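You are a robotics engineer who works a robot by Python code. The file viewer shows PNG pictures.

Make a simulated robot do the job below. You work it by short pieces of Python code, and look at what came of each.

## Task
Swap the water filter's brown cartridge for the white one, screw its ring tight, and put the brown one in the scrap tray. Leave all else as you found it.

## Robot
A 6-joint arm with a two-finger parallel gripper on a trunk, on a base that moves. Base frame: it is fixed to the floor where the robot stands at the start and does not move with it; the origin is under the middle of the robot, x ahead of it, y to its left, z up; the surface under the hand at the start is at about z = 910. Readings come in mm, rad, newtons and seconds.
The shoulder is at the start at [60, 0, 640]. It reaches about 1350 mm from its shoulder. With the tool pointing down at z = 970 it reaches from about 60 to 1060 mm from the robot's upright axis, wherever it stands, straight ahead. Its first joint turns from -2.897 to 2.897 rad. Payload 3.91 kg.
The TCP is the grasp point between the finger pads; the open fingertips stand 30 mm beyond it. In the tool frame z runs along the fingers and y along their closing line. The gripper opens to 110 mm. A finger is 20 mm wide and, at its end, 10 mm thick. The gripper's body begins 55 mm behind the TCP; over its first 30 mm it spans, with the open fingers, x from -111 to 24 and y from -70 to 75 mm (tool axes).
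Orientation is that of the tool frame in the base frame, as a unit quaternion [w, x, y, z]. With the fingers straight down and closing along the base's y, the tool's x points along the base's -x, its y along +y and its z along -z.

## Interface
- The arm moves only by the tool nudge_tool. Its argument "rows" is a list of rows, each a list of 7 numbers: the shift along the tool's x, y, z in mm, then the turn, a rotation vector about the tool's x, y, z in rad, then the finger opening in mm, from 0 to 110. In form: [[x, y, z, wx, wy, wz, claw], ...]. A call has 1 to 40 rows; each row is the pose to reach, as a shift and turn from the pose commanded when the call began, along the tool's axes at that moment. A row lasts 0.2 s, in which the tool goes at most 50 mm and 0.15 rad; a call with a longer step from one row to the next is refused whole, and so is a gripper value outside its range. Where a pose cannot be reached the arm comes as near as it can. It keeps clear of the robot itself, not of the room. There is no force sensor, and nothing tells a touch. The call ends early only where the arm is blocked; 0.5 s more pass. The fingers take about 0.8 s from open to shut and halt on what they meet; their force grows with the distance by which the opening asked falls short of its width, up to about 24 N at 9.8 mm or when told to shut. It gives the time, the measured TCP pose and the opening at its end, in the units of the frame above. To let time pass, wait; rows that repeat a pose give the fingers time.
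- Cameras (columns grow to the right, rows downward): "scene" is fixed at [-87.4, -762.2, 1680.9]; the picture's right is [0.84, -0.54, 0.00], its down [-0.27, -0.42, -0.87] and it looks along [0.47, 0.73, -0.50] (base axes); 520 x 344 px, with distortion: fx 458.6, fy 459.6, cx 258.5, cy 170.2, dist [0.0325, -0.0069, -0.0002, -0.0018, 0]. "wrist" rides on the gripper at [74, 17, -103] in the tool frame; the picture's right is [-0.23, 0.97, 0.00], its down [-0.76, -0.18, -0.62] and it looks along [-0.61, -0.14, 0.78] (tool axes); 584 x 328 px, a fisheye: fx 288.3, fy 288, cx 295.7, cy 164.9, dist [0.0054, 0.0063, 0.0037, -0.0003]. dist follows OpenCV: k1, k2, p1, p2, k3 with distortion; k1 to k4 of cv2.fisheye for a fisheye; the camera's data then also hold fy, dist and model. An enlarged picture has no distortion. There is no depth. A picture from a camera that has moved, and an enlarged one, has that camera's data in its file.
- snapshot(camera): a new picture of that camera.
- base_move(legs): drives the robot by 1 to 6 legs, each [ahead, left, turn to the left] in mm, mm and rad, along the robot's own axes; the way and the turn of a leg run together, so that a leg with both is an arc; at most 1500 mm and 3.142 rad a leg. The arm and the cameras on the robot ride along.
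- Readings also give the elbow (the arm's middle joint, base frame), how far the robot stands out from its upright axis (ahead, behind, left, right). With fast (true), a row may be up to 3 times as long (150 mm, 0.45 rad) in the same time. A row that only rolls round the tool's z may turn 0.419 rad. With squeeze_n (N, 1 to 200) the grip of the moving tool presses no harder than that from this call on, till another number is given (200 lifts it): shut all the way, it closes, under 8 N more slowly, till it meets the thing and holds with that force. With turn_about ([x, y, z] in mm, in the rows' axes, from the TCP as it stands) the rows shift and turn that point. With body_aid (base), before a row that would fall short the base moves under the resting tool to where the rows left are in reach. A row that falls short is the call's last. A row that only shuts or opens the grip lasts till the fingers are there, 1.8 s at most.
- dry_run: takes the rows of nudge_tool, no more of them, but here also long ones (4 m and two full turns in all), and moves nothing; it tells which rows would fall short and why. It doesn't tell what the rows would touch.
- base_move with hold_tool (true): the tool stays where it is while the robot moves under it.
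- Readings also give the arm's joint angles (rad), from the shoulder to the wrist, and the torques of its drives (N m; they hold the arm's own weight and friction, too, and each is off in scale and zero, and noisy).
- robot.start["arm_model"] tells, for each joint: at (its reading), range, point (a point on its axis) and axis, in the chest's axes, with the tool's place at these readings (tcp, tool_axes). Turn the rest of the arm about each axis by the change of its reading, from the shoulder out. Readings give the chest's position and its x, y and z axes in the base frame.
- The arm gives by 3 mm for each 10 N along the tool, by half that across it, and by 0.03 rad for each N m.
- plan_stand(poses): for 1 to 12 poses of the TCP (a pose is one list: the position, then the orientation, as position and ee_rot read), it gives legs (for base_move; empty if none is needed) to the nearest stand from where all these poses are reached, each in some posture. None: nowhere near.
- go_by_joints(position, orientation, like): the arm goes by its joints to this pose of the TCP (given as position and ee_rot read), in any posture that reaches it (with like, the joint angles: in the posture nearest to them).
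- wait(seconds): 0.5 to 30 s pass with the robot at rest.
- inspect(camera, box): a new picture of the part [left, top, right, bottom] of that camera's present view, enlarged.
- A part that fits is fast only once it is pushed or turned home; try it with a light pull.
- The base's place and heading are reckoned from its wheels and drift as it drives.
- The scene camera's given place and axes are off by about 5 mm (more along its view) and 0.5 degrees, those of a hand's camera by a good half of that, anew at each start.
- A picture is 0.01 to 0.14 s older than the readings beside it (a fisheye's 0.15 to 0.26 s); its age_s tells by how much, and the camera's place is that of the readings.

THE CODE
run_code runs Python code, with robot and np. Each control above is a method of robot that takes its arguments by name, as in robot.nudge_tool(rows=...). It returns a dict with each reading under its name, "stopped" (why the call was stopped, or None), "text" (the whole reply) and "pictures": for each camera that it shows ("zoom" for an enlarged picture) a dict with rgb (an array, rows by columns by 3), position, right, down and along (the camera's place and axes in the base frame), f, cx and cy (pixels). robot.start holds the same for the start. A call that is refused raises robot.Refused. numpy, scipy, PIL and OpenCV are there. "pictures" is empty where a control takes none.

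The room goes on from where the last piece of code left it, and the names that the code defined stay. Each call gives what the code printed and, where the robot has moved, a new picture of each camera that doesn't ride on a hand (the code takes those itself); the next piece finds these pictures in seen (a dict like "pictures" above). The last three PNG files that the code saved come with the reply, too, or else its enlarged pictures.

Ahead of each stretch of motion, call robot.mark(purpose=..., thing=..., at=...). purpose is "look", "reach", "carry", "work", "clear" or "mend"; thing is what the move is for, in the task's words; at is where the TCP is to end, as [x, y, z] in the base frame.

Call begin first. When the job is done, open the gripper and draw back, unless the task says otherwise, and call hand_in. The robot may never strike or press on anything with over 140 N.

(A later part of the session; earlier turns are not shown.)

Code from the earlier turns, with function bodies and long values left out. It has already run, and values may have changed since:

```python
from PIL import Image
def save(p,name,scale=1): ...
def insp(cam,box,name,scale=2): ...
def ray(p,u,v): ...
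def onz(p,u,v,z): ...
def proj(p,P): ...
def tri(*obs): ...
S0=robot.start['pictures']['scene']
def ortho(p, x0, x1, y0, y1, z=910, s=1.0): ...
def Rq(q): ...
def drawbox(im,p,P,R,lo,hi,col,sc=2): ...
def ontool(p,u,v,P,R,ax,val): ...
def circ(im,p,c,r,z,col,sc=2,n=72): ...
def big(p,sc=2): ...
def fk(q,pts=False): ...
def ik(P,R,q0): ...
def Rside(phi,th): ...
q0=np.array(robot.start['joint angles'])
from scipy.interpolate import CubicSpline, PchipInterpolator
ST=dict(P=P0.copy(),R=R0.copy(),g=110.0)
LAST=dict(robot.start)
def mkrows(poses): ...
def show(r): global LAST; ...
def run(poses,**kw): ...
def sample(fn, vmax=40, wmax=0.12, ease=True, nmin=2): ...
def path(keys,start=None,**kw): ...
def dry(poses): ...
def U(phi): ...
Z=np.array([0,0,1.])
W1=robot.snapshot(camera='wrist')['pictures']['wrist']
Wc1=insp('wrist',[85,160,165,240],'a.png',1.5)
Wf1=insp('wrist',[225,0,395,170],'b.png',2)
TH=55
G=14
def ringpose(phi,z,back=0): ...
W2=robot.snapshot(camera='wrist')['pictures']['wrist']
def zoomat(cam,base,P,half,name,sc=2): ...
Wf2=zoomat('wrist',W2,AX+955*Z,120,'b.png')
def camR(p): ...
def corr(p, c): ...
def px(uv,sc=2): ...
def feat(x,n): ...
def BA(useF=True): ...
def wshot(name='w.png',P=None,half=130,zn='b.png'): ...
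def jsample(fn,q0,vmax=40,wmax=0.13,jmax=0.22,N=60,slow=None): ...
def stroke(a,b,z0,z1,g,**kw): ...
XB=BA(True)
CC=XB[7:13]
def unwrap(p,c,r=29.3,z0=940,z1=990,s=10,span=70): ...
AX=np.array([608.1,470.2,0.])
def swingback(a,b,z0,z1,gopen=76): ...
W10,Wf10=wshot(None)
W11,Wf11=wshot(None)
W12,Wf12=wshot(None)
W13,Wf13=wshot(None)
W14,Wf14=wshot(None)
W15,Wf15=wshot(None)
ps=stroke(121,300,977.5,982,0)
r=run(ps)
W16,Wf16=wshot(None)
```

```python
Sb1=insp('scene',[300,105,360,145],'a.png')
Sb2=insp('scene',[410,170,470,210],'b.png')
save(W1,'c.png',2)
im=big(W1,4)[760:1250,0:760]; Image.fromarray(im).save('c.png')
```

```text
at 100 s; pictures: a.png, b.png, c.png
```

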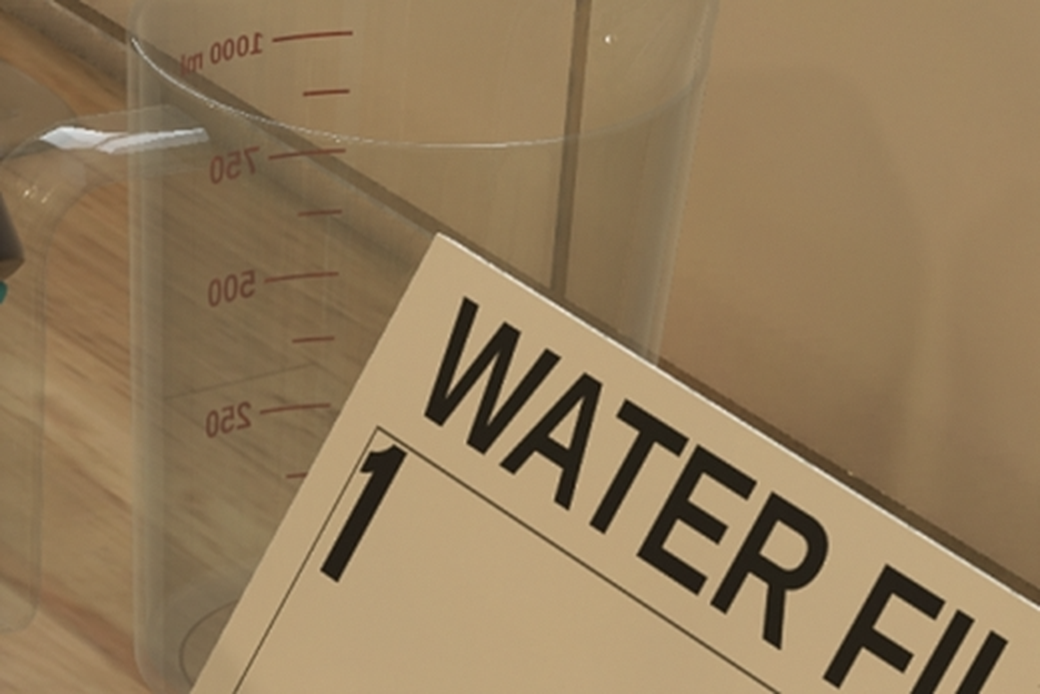

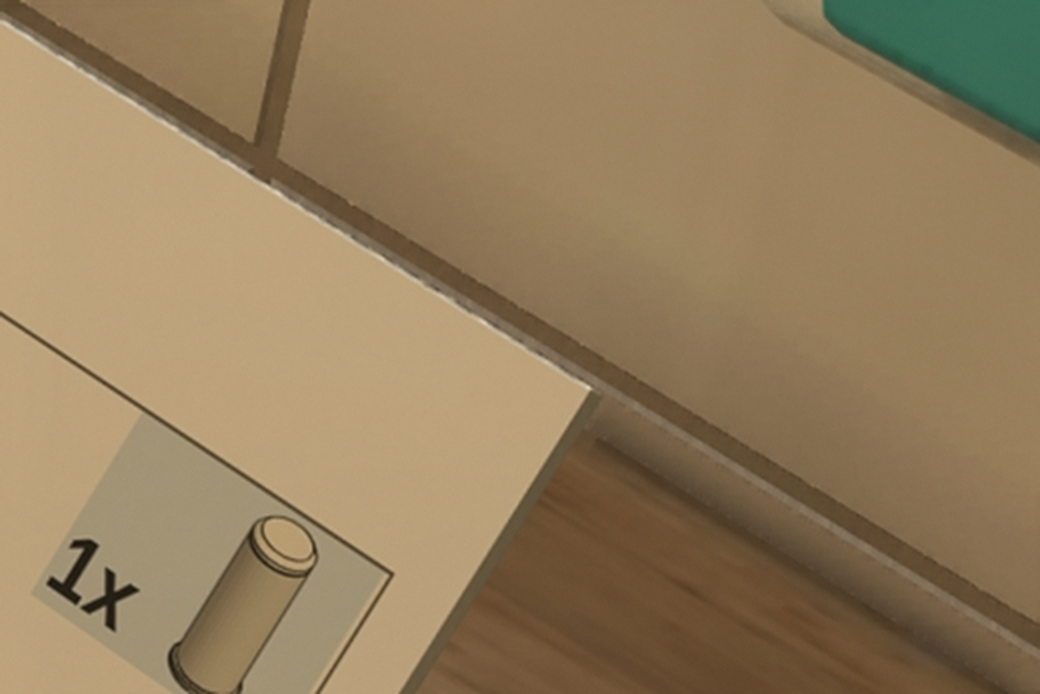

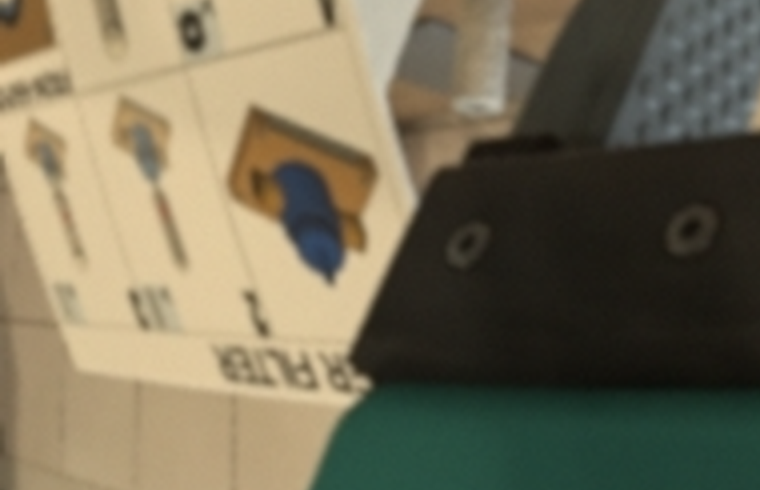

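```python
TR,e=tri((Sb2,593/2,390/2),(corr(W1,CC),75/4,(760+370)/4)); print('top right',TR,e)
TL=onz(Sb1,438/2,234/2,TR[2]); print('top left',TL)
print('bottom left',onz(corr(W1,CC),148/2,212/2,912),onz(S0,276,209,912),'bottom right',onz(S0,371,309,912))
print('foot back-left',onz(corr(Wc1,CC),719/1.5,50/1.5,912),'strut foot',onz(corr(Wc1,CC),410/1.5,105/1.5,914))
WH=onz(corr(Wc1,CC),472/1.5,258/1.5,911); print('white',WH, onz(corr(Wc1,CC),423/1.5,551/1.5,1000))
print('jug', tri((Sb1,310/2,37/2),(corr(W2,CC),1028/2,262/2)))
print('wall', onz(corr(W1,CC),560/2,385/2,910),onz(corr(W1,CC),400/2,412/2,910),onz(corr(W2,CC),1100/2,105/2,910))
print('front edge', onz(corr(W1,CC),60/2,75/2,910),onz(S0,215,195,910),onz(S0,300,300,910))
def Rdown(phi): return Rside(phi,0)
for phi,th in[(180,0),(0,10),(0,20),(90,0),(90,30),(90,55),(70,40)]:
    R=Rside(phi,th); q=ik(np.array([WH[0],WH[1],1000]),R,q0+np.array([0,0,0,0,0,0,np.radians(180-phi)*0.9])); o=fk(q,True)[2]
    print(phi,th,q.round(2),'elbow',o[3].round(),'fore',o[4].round(),'wrist',o[5].round())
```

```text
top right [ 648.627 -308.685 1177.11 ] [np.float64(0.016221109560039422), np.float64(0.016221109560347582)]
top left [ 685.653  105.935 1177.11 ]
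bottom left [539.624 121.795 912.   ] [550.521 136.526 912.   ] bottom right [ 509.843 -289.207  912.   ]
foot back-left [728.956 106.481 912.   ] strut foot [710.672  26.091 914.   ]
white [792.627 -53.919 911.   ] [ 793.65   -53.222 1000.   ]
jug (array([ 949.526,  447.424, 1033.219]), [np.float64(0.6187581859891567), np.float64(0.618758185988785)])
wall [1090.403  243.431  910.   ] [1061.213   -9.984  910.   ] [1115.797  484.225  910.   ]
front edge [415.484 189.671 910.   ] [437.291 301.319 910.   ] [ 395.842 -182.89   910.   ]
180 0 [ 0.07  0.24  0.    1.42  0.    1.49 -0.07] elbow [ 245.  -14. 1204.] fore [ 423.  -27. 1236.] wrist [ 793.  -54. 1205.]
0 10 [ 0.07  0.3   0.    1.33 -0.01  1.68  3.07] elbow [ 280.  -16. 1192.] fore [ 458.  -28. 1226.] wrist [ 828.  -54. 1202.]
0 20 [ 0.07  0.37  0.    1.26 -0.02  1.86  3.07] elbow [ 315.  -18. 1176.] fore [ 492.  -29. 1213.] wrist [ 863.  -54. 1193.]
90 0 [0.07 0.24 0.   1.42 0.   1.49 1.5 ] elbow [ 245.  -14. 1204.] fore [ 423.  -27. 1236.] wrist [ 793.  -54. 1205.]
90 30 [-0.07  0.24  0.    1.46 -0.52  1.49  1.7 ] elbow [ 245.   12. 1204.] fore [ 425.   24. 1227.] wrist [ 793.   49. 1178.]
90 55 [-0.16  0.26  0.    1.54 -0.94  1.56  1.85] elbow [ 256.   30. 1200.] fore [ 435.   58. 1204.] wrist [ 793.  114. 1118.]
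70 40 [-0.09  0.32  0.    1.39 -0.63  1.74  2.  ] elbow [ 292.   20. 1187.] fore [ 471.   36. 1208.] wrist [ 838.   70. 1157.]
at 100 s; pictures: none, as the robot has not moved
```

```python
def zat(p,uv,xy):
    o,d=ray(p,*uv); t=((np.array(xy[:2])-o[:2])@d[:2])/(d[:2]@d[:2]); return o+t*d
q=corr(Wf1,CC)
for top,bot in(((122,283),(118,240)),((857,44),(843,0))):
    T=onz(q,*px(top),922.0); print(T,zat(q,px(bot),T))
q=corr(Wf2,CC); T=onz(q,*px((175,472)),922.0); print(T,zat(q,px((158,420)),T))
def sidepose(xy,z,phi,th=TH,g=G,back=0):
    R=Rside(phi,th); return np.array([xy[0],xy[1],z],float)-(g+back)*R[:,2],R
A=np.array([530,590.]); 
for phi in (200,230,250):
    p,R=sidepose(A,929,phi); q=ik(p,R,[-0.9,0,0,2,0.3,0.4,-0.3]); print(phi,q.round(2),'cam',(p+R@np.array([74,17,-103])).round(),[o.round() for o in fk(q,True)[2][3:6]])
Image.fromarray(ortho(corr(W1,CC),400,900,200,800,s=1.6)).save('a.png')
Image.fromarray(ortho(insp('scene',[170,100,300,200],'b.png'),400,900,200,800,s=1.6)).save('b.png')
```

```text
[556.268 413.185 922.   ] [556.056 412.8   911.567]
[565.888 535.293 922.   ] [565.891 535.276 911.231]
[557.313 414.459 922.   ] [556.205 414.344 912.621]
200 [-1.05  0.07  0.    1.9  -1.08  0.64  1.44] cam [394. 559. 935.] [array([ 104.,   75., 1227.]), array([ 192.,  231., 1201.]), array([ 361.,  529., 1055.])]
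230 [-0.91  0.02  0.    1.97 -0.14  0.2   0.16] cam [428. 495. 935.] [array([  94.,   43., 1231.]), array([ 205.,  184., 1204.]), array([ 415.,  453., 1055.])]
250 [-0.8   0.04  0.    1.95  0.97  0.42 -1.18] cam [467. 466. 935.] [array([ 107.,   47., 1230.]), array([ 231.,  176., 1203.]), array([ 469.,  421., 1055.])]
at 100 s; pictures: a.png, b.png
```

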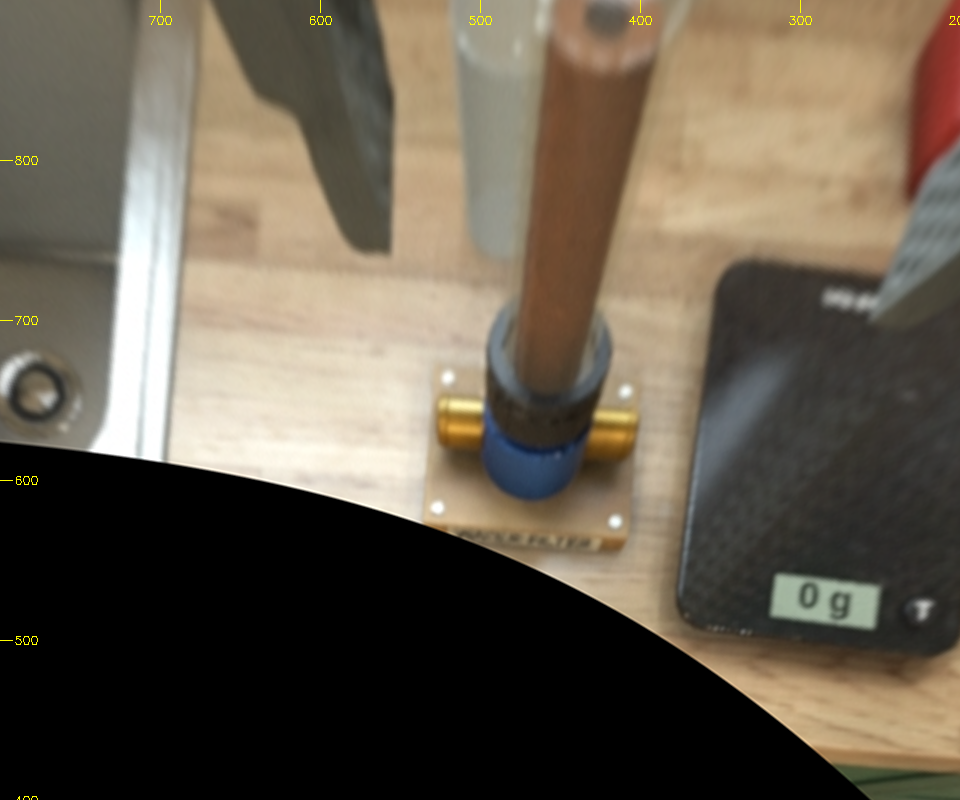

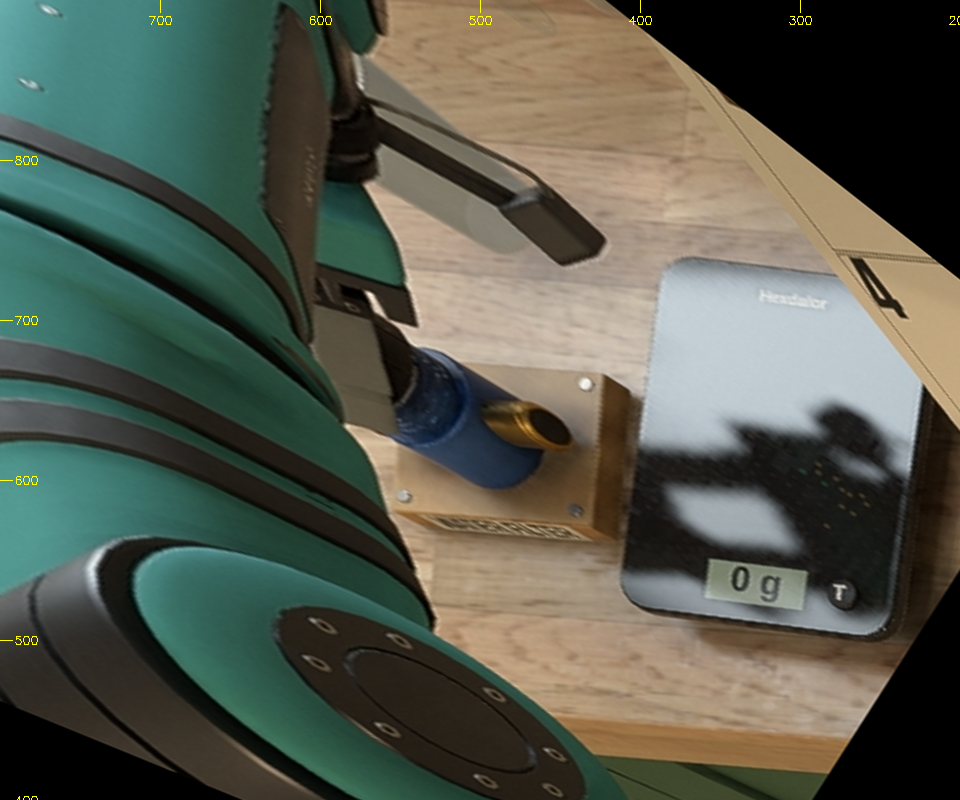

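```python
A=np.array([530,605.])
p,R=ringpose(300,1094)
ps=path([(p,R,0)],vmax=18)
robot.mark(purpose='carry',thing='ring',at=list(sidepose(A,930,200)[0]))
r=run(ps)
W17,Wf17=wshot('w.png',AX+1040*Z,130)
Zs=insp('scene',[195,85,295,175],'c.png')
```

```text
t 102.0 pos [613.3, 459.9, 1103.3] err [-0.5 -0.4  1.3] rot err [-0.001 -0.002 -0.001] w 58.1 stopped None
  q [-0.459, 0.19, 0.0, 1.445, 0.955, 1.583, -1.665] tau [0.0, -23.95, 1.36, -22.37, 1.02, -0.24, 0.15]
at 102 s; pictures: scene, w.png, b.png, c.png
```

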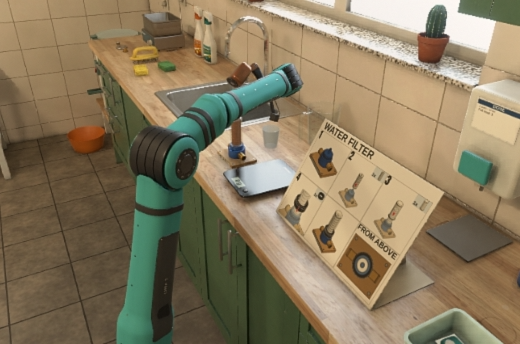

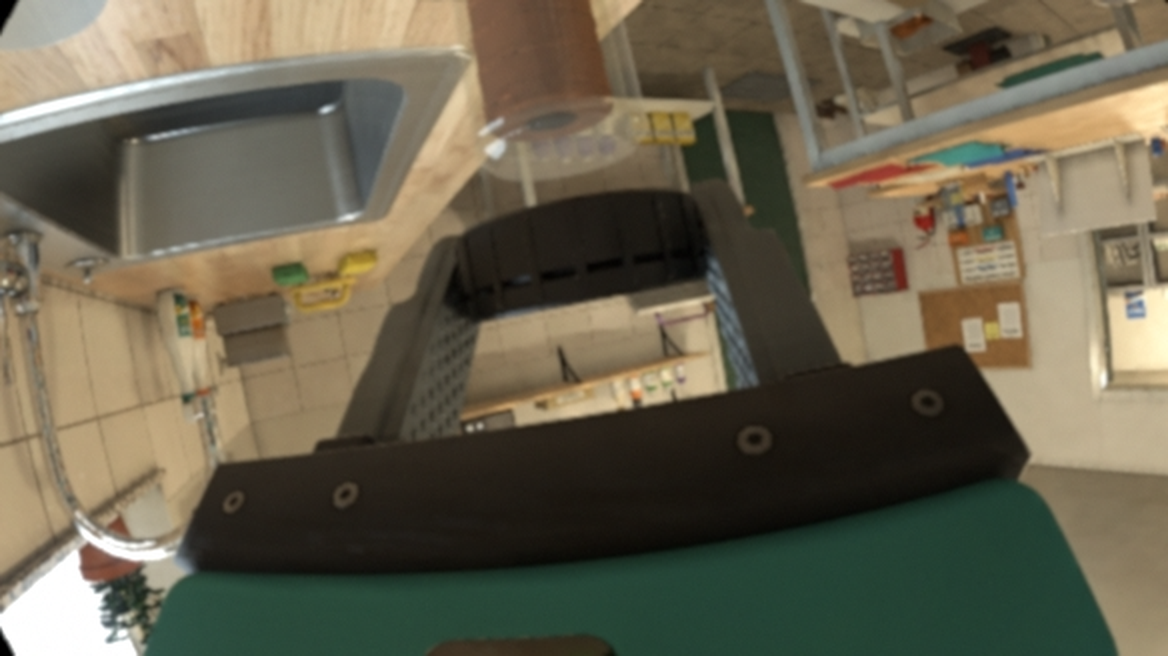

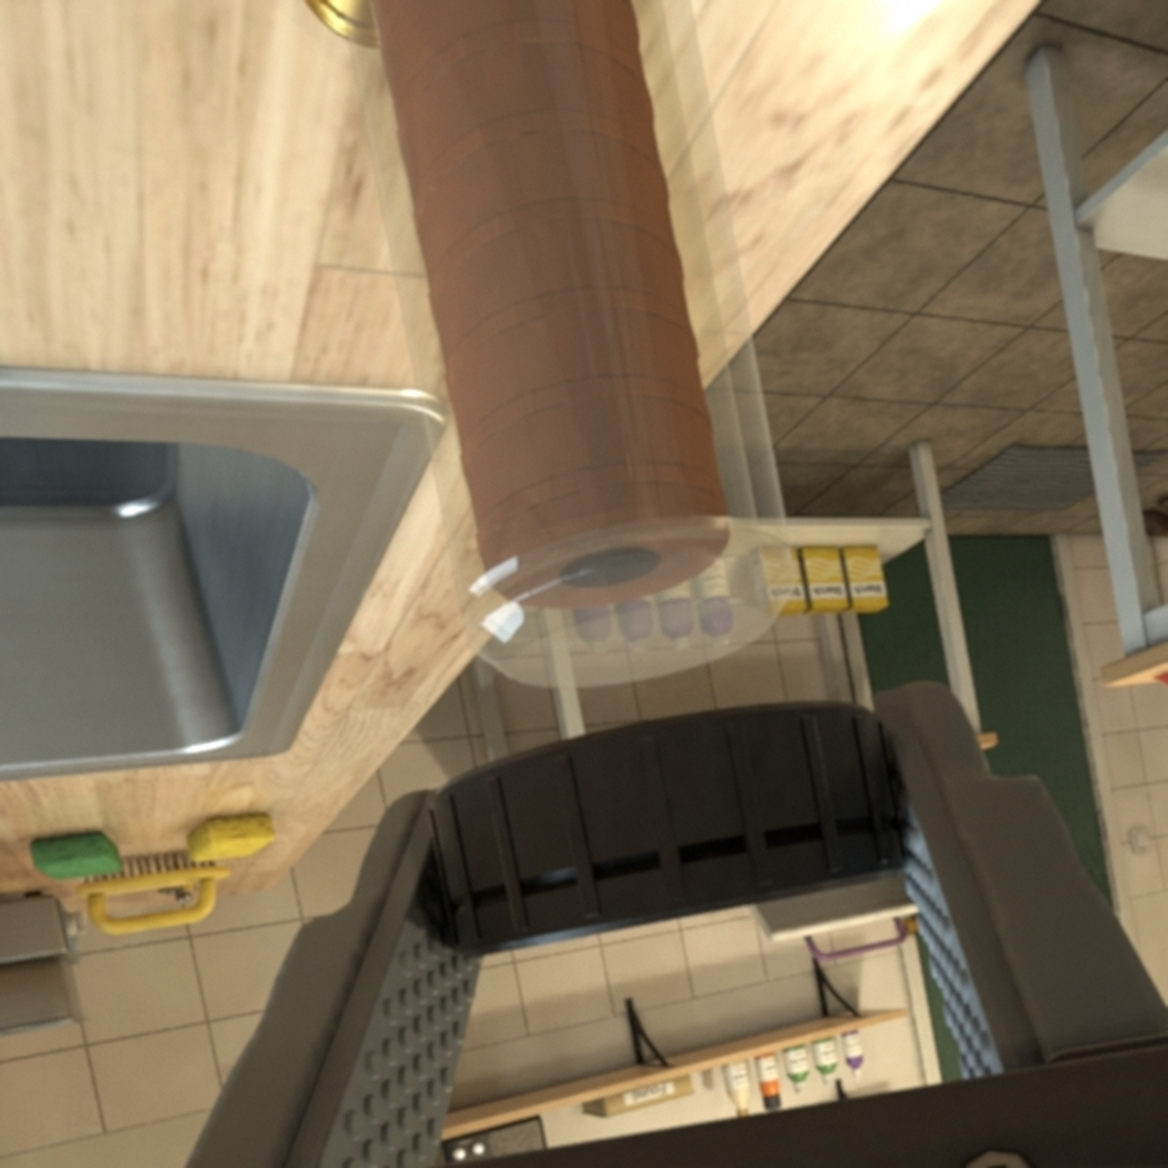

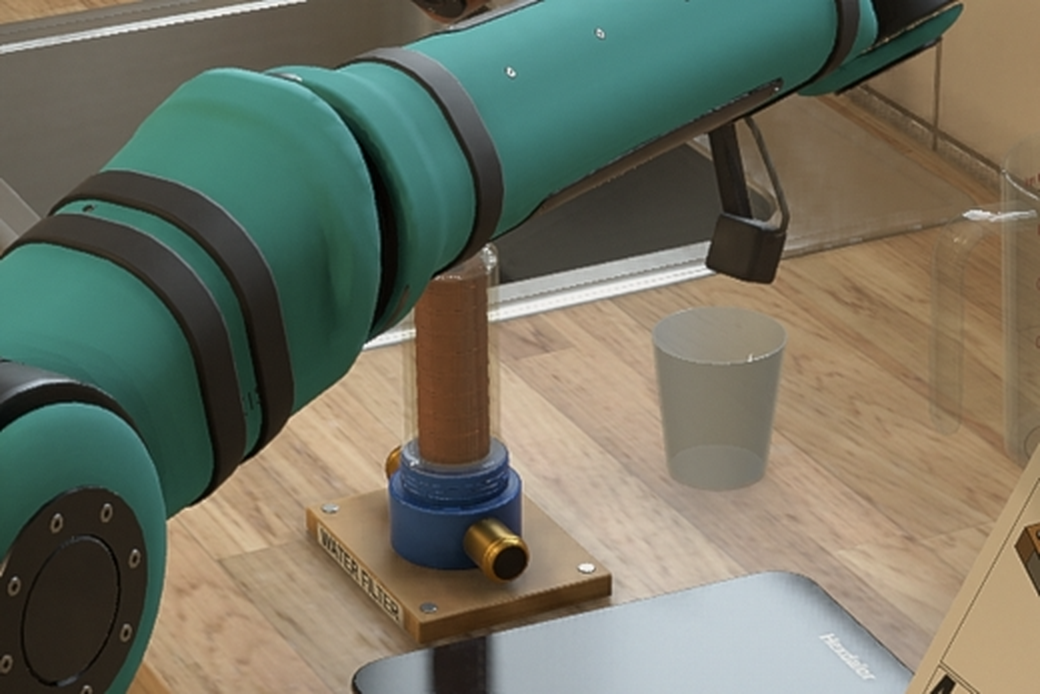

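```python
def spath(keys,start,th=TH,**kw):
    # keys: (x,y,z of grip point, phi, grip[, theta])
    K=np.array([list(k)+([th] if len(k)==5 else []) for k in [start]+list(keys)],float)
    d=[max(np.linalg.norm(K[i+1,:3]-K[i,:3]),4*abs(K[i+1,3]-K[i,3]),4*abs(K[i+1,5]-K[i,5]),1e-3) for i in range(len(K)-1)]
    t=np.r_[0,np.cumsum(d)]; t/=t[-1]; sp=PchipInterpolator(t,K)
    def fn(s):
        k=sp(s); return (*sidepose(k[:2],k[2],k[3],k[5]),float(np.clip(k[4],0,110)))
    return jsample(fn,LAST['joint angles'],**kw)
def drychk(ps):
    r=robot.dry_run(rows=mkrows(ps)); print(len(ps),'rows;',r['text'][:300]); assert 'every row is in reach' in r['text']
CUR=(*AX[:2],1094,300,0)
ps=spath([(560,550,1090,240,0),(530,605,990,200,0),(530,605,950,200,0)],CUR,jmax=0.28)
ps=ps[:-1]+[(*sidepose(A,z,200),0) for z in (946,938,933,930)]
drychk(ps)
r=run(ps); CUR=(530,605,930,200,0)
W18,Wf18=wshot(None,np.array([530,605,925]),130)
Zs=insp('scene',[170,95,270,175],'c.png')
```

```text
21 rows; every row is in reach
t 106.5 pos [517.1, 601.2, 938.4] err [-2.1  0.1  0.4] rot err [-0.005 -0.001 -0.003] w 58.1 stopped None
  q [-1.07, 0.084, 0.0, 1.881, -1.079, 0.665, 1.438] tau [-2.3, -20.16, 1.53, -23.09, -0.94, -0.44, 0.25]
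at 107 s; pictures: scene, b.png, c.png
```

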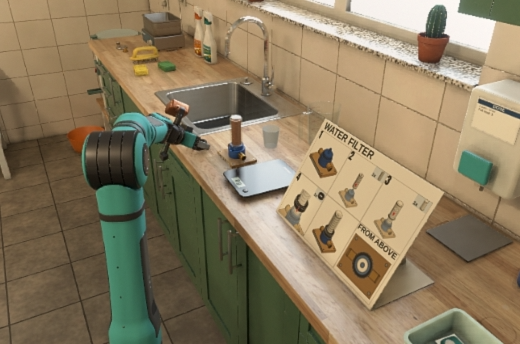

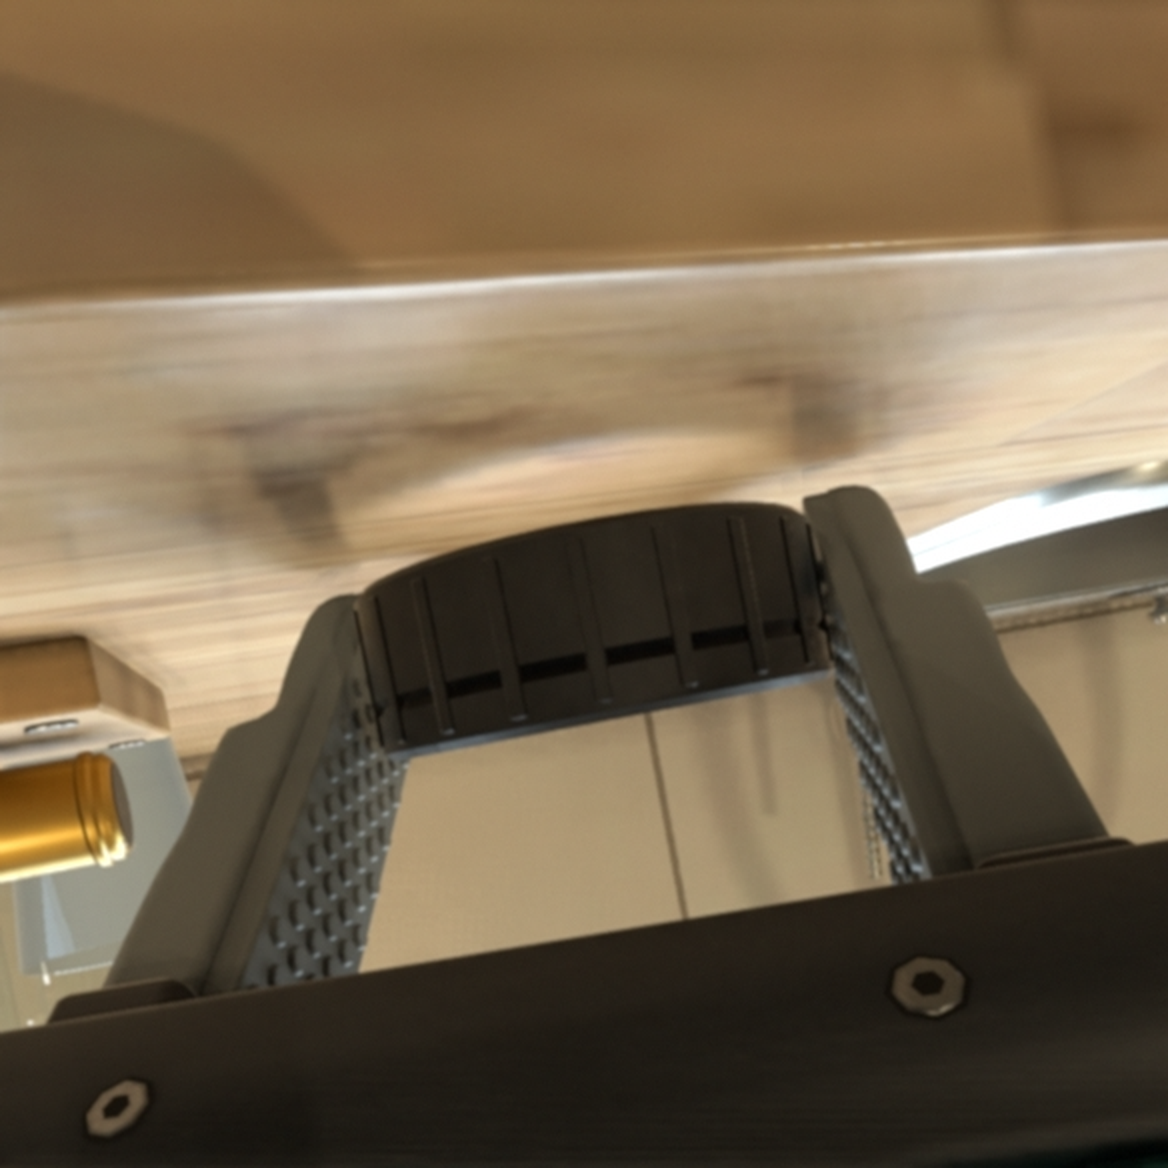

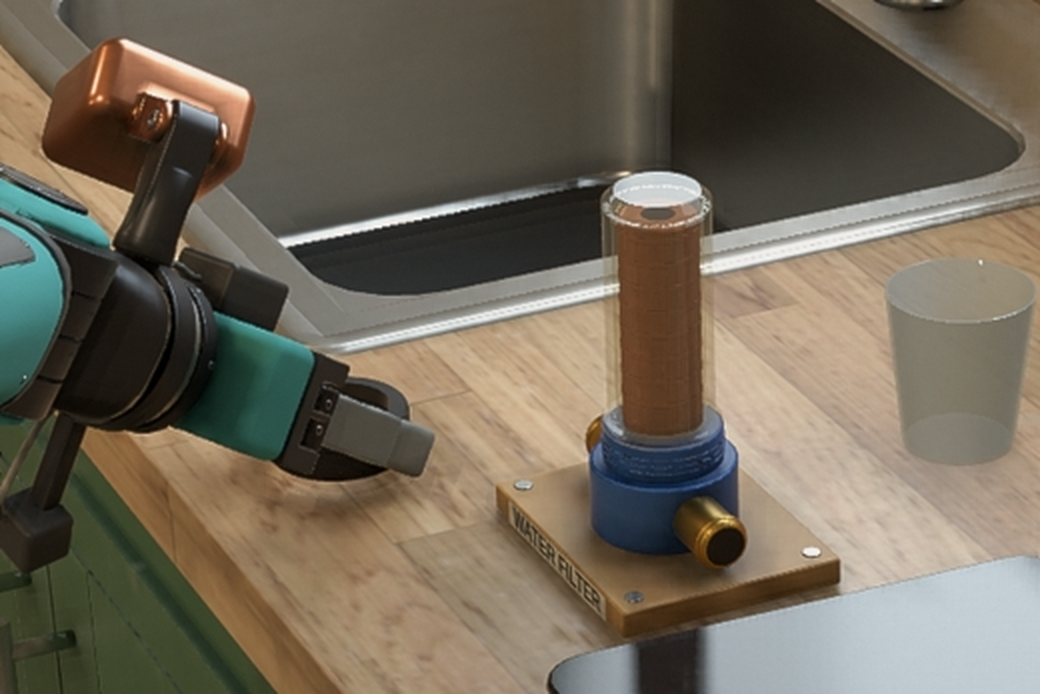

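```python
robot.mark(purpose='clear',thing='ring',at=list(sidepose((515,595),975,200)[0]))
ps=[(*sidepose(A,928.8,200),60),(*sidepose(A,928.8,200),74)]+spath([(520,600,965,200,74)],(530,605,928.8,200,74),vmax=30)[:-1]
r=run(ps); 
p=ps[-1][0]+G*ps[-1][1][:,2]; CUR=(*p,200,74)
robot.mark(purpose='reach',thing='bowl',at=list(sidepose(AX,1030,200)[0]))
pre=AX-75*U(20)
ps=spath([(510,520,1025,200,72),(pre[0],pre[1]+6,1045,200,70),(AX[0]-25*U(20)[0],AX[1]-25*U(20)[1],1036,200,66),(AX[0],AX[1],1030,200,64)],CUR,vmax=30)
drychk(ps)
r=run(ps); CUR=(AX[0],AX[1],1030,200,64)
W19,Wf19=wshot('w.png',AX+1000*Z,130)
Zs19=insp('scene',[170,95,270,175],'c.png')
```

```text
t 108.0 pos [509.1, 594.4, 968.2] err [-1.6 -2.4  0.3] rot err [ 0.001 -0.003 -0.002] w 74.0 stopped None
  q [-1.077, 0.054, 0.0, 1.862, -1.035, 0.693, 1.386] tau [-0.44, -18.31, 1.55, -22.96, -0.86, -0.62, 0.17]
11 rows; every row is in reach
t 110.8 pos [595.7, 465.1, 1039.4] err [-1.6 -1.2  1.4] rot err [-0.002  0.006  0.002] w 63.5 stopped None
  q [-0.824, -0.061, 0.0, 1.854, -0.75, 0.579, 0.948] tau [-1.02, -14.41, 0.64, -23.48, -0.71, -1.08, 0.22]
at 111 s; pictures: scene, w.png, b.png, c.png
```

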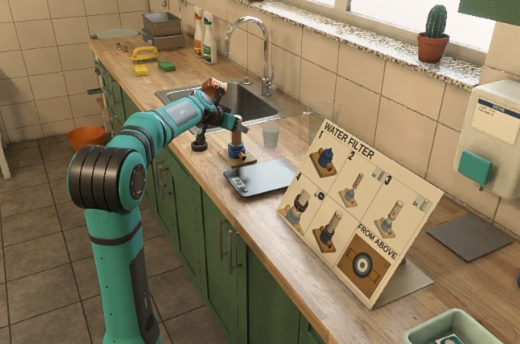

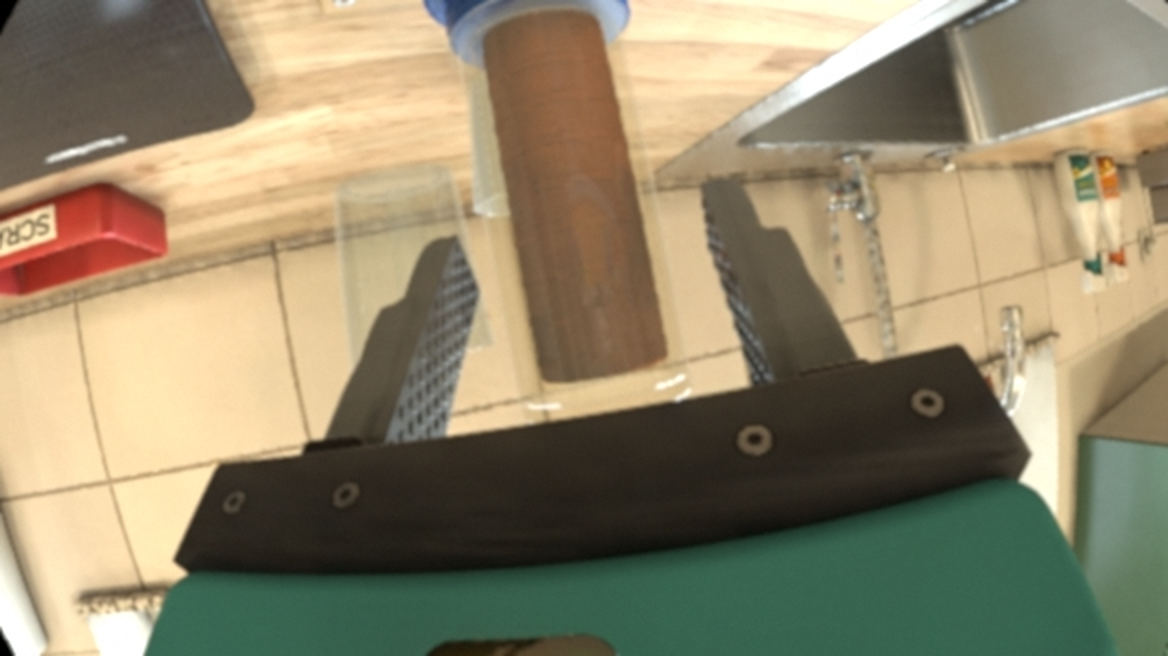

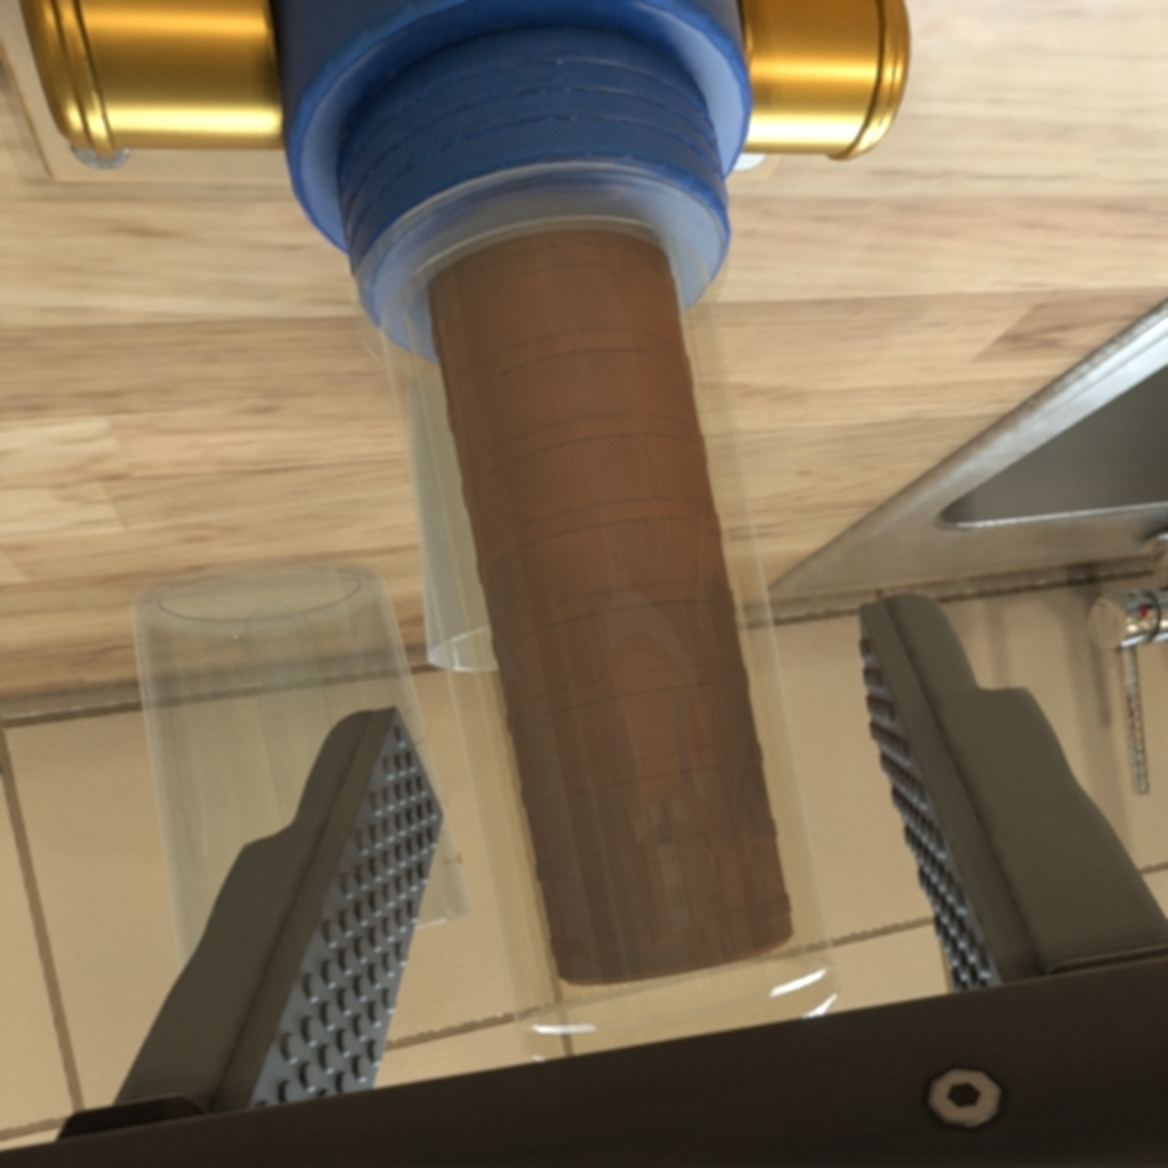

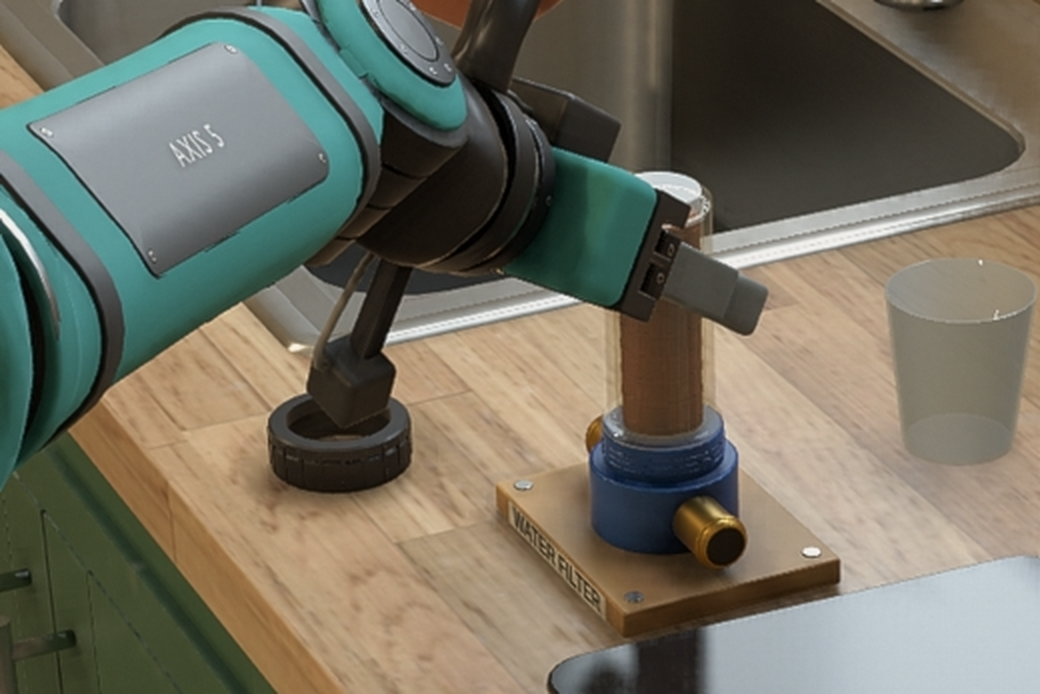

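```python
robot.mark(purpose='reach',thing='bowl',at=list(ST['P']))
r=run([(ST['P'],ST['R'],0)]); assert 38<r['gripper_width']<46
W20,Wf20=wshot(None,AX+1000*Z,130)
B=np.array([640,615.])
robot.mark(purpose='carry',thing='bowl',at=list(sidepose(B,974.3,200)[0]))
CUR=(AX[0],AX[1],1030,200,0)
ps=spath([(AX[0],AX[1],1125,200,0),(AX[0]+2,AX[1]+8,1140,200,0),(632,570,1120,200,0),(640,615,1030,200,0),(640,615,992,200,0)],CUR,vmax=28)
ps=ps[:-1]+[(*sidepose(B,z,200),0) for z in (987,980,976,974.3)]
print(np.array([p+G*R[:,2] for p,R,g in ps]).round())
drychk(ps)
r=run(ps); CUR=(640,615,974.3,200,0)
W21,Wf21=wshot(None,np.array([640,615,945]),130)
Zs21=insp('scene',[170,95,270,175],'c.png')
```

```text
t 111.9 pos [595.4, 465.0, 1039.2] err [-1.9 -1.3  1.2] rot err [ 0.003 -0.001  0.004] w 42.1 stopped None
  q [-0.824, -0.063, 0.0, 1.857, -0.756, 0.576, 0.955] tau [-0.75, -13.13, 0.53, -22.88, -0.52, -1.01, 0.21]
[[ 608.  470. 1039.]
 [ 608.  470. 1060.]
 [ 608.  470. 1086.]
 [ 608.  470. 1113.]
 [ 610.  476. 1139.]
 [ 616.  502. 1138.]
 [ 622.  527. 1133.]
 [ 628.  553. 1127.]
 [ 633.  576. 1116.]
 [ 636.  593. 1095.]
 [ 638.  605. 1071.]
 [ 640.  613. 1046.]
 [ 640.  615. 1019.]
 [ 640.  615. 1000.]
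 [ 640.  615.  987.]
 [ 640.  615.  980.]
 [ 640.  615.  976.]
 [ 640.  615.  974.]]
18 rows; every row is in reach
t 116.1 pos [628.3, 610.6, 982.6] err [-0.9 -0.5  0.3] rot err [ 0.004 -0.     0.004] w 42.1 stopped None
  q [-0.932, 0.173, 0.0, 1.689, -0.908, 0.606, 1.171] tau [-0.56, -24.06, 0.23, -23.25, -0.77, -0.87, 0.11]
at 116 s; pictures: scene, b.png, c.png
```

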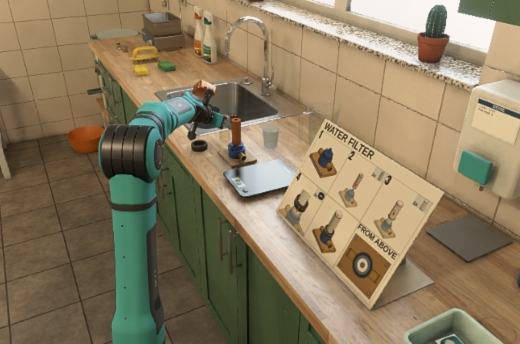

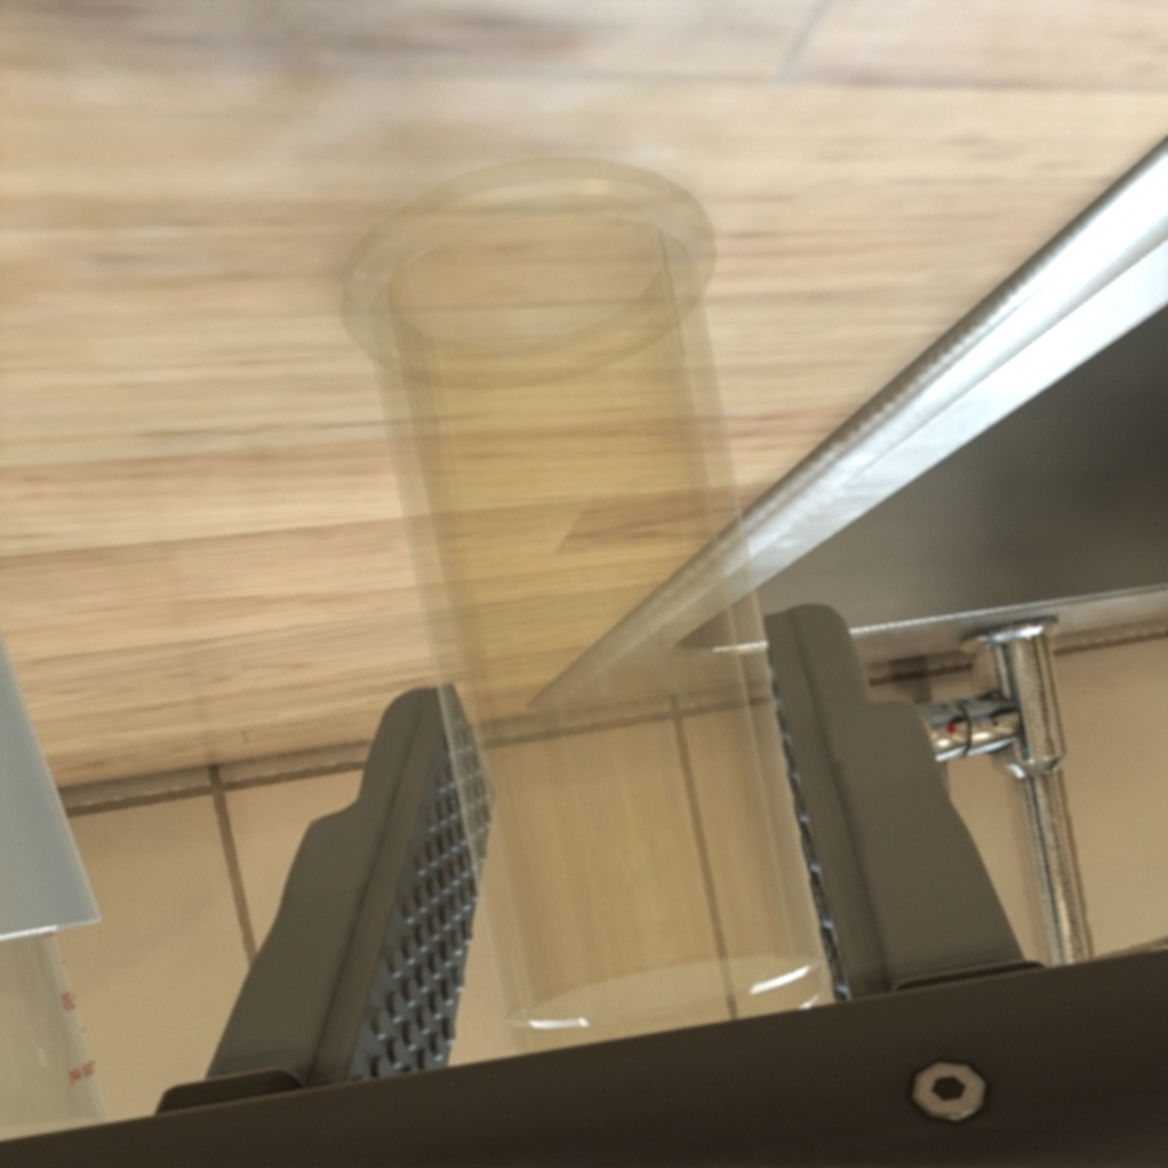

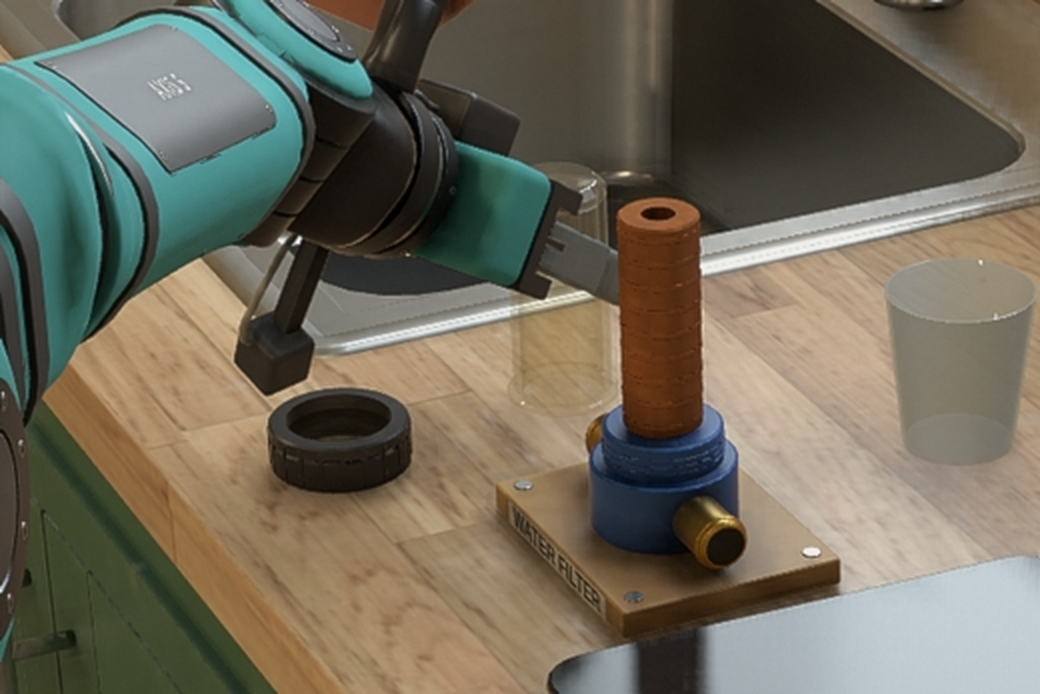

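```python
robot.mark(purpose='clear',thing='bowl',at=list(sidepose(B-55*U(20)[:2],995,200)[0]))
ps=[(*sidepose(B,973.3,200),44),(*sidepose(B,973.3,200),66)]+spath([(*(B-60*U(20)[:2]),997,200,66)],(*B,973.3,200,66),vmax=28)[:-1]
r=run(ps); p=ps[-1][0]+G*ps[-1][1][:,2]; CUR=(*p,200,66)
AXc=AX+np.array([0.8,0.3,0])
robot.mark(purpose='reach',thing='brown cartridge',at=list(sidepose(AXc,1030,200)[0]))
pre=AXc-70*U(20)
ps=spath([(532,530,1030,200,64),(pre[0],pre[1]+6,1042,200,60),(*(AXc-25*U(20))[:2],1035,200,56),(*AXc[:2],1030,200,54)],CUR,vmax=30)
print(np.array([p+G*R[:,2] for p,R,g in ps]).round())
drychk(ps)
r=run(ps); CUR=(*AXc[:2],1030,200,54)
W22,Wf22=wshot('w.png',AX+1000*Z,130)
Zs22=insp('scene',[170,95,270,175],'c.png')
```

```text
t 117.7 pos [578.7, 594.1, 1004.9] err [0.4 1.6 2.2] rot err [-0.     0.004  0.003] w 66.1 stopped None
  q [-0.981, 0.094, 0.0, 1.745, -0.909, 0.656, 1.19] tau [-1.36, -21.09, 0.76, -24.07, -0.93, -0.81, 0.17]
[[ 581.  592.  998.]
 [ 566.  582. 1006.]
 [ 547.  565. 1017.]
 [ 534.  543. 1026.]
 [ 532.  517. 1033.]
 [ 534.  490. 1037.]
 [ 538.  463. 1041.]
 [ 558.  455. 1040.]
 [ 584.  462. 1035.]
 [ 601.  467. 1032.]
 [ 609.  470. 1030.]]
11 rows; every row is in reach
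t 120.4 pos [597.1, 465.5, 1039.8] err [-1.  -1.1  1.8] rot err [ 0.003  0.002 -0.003] w 54.1 stopped None
  q [-0.824, -0.061, 0.0, 1.852, -0.752, 0.579, 0.955] tau [0.24, -14.61, 1.15, -23.43, -0.76, -1.03, 0.03]
at 120 s; pictures: scene, w.png, b.png, c.png
```

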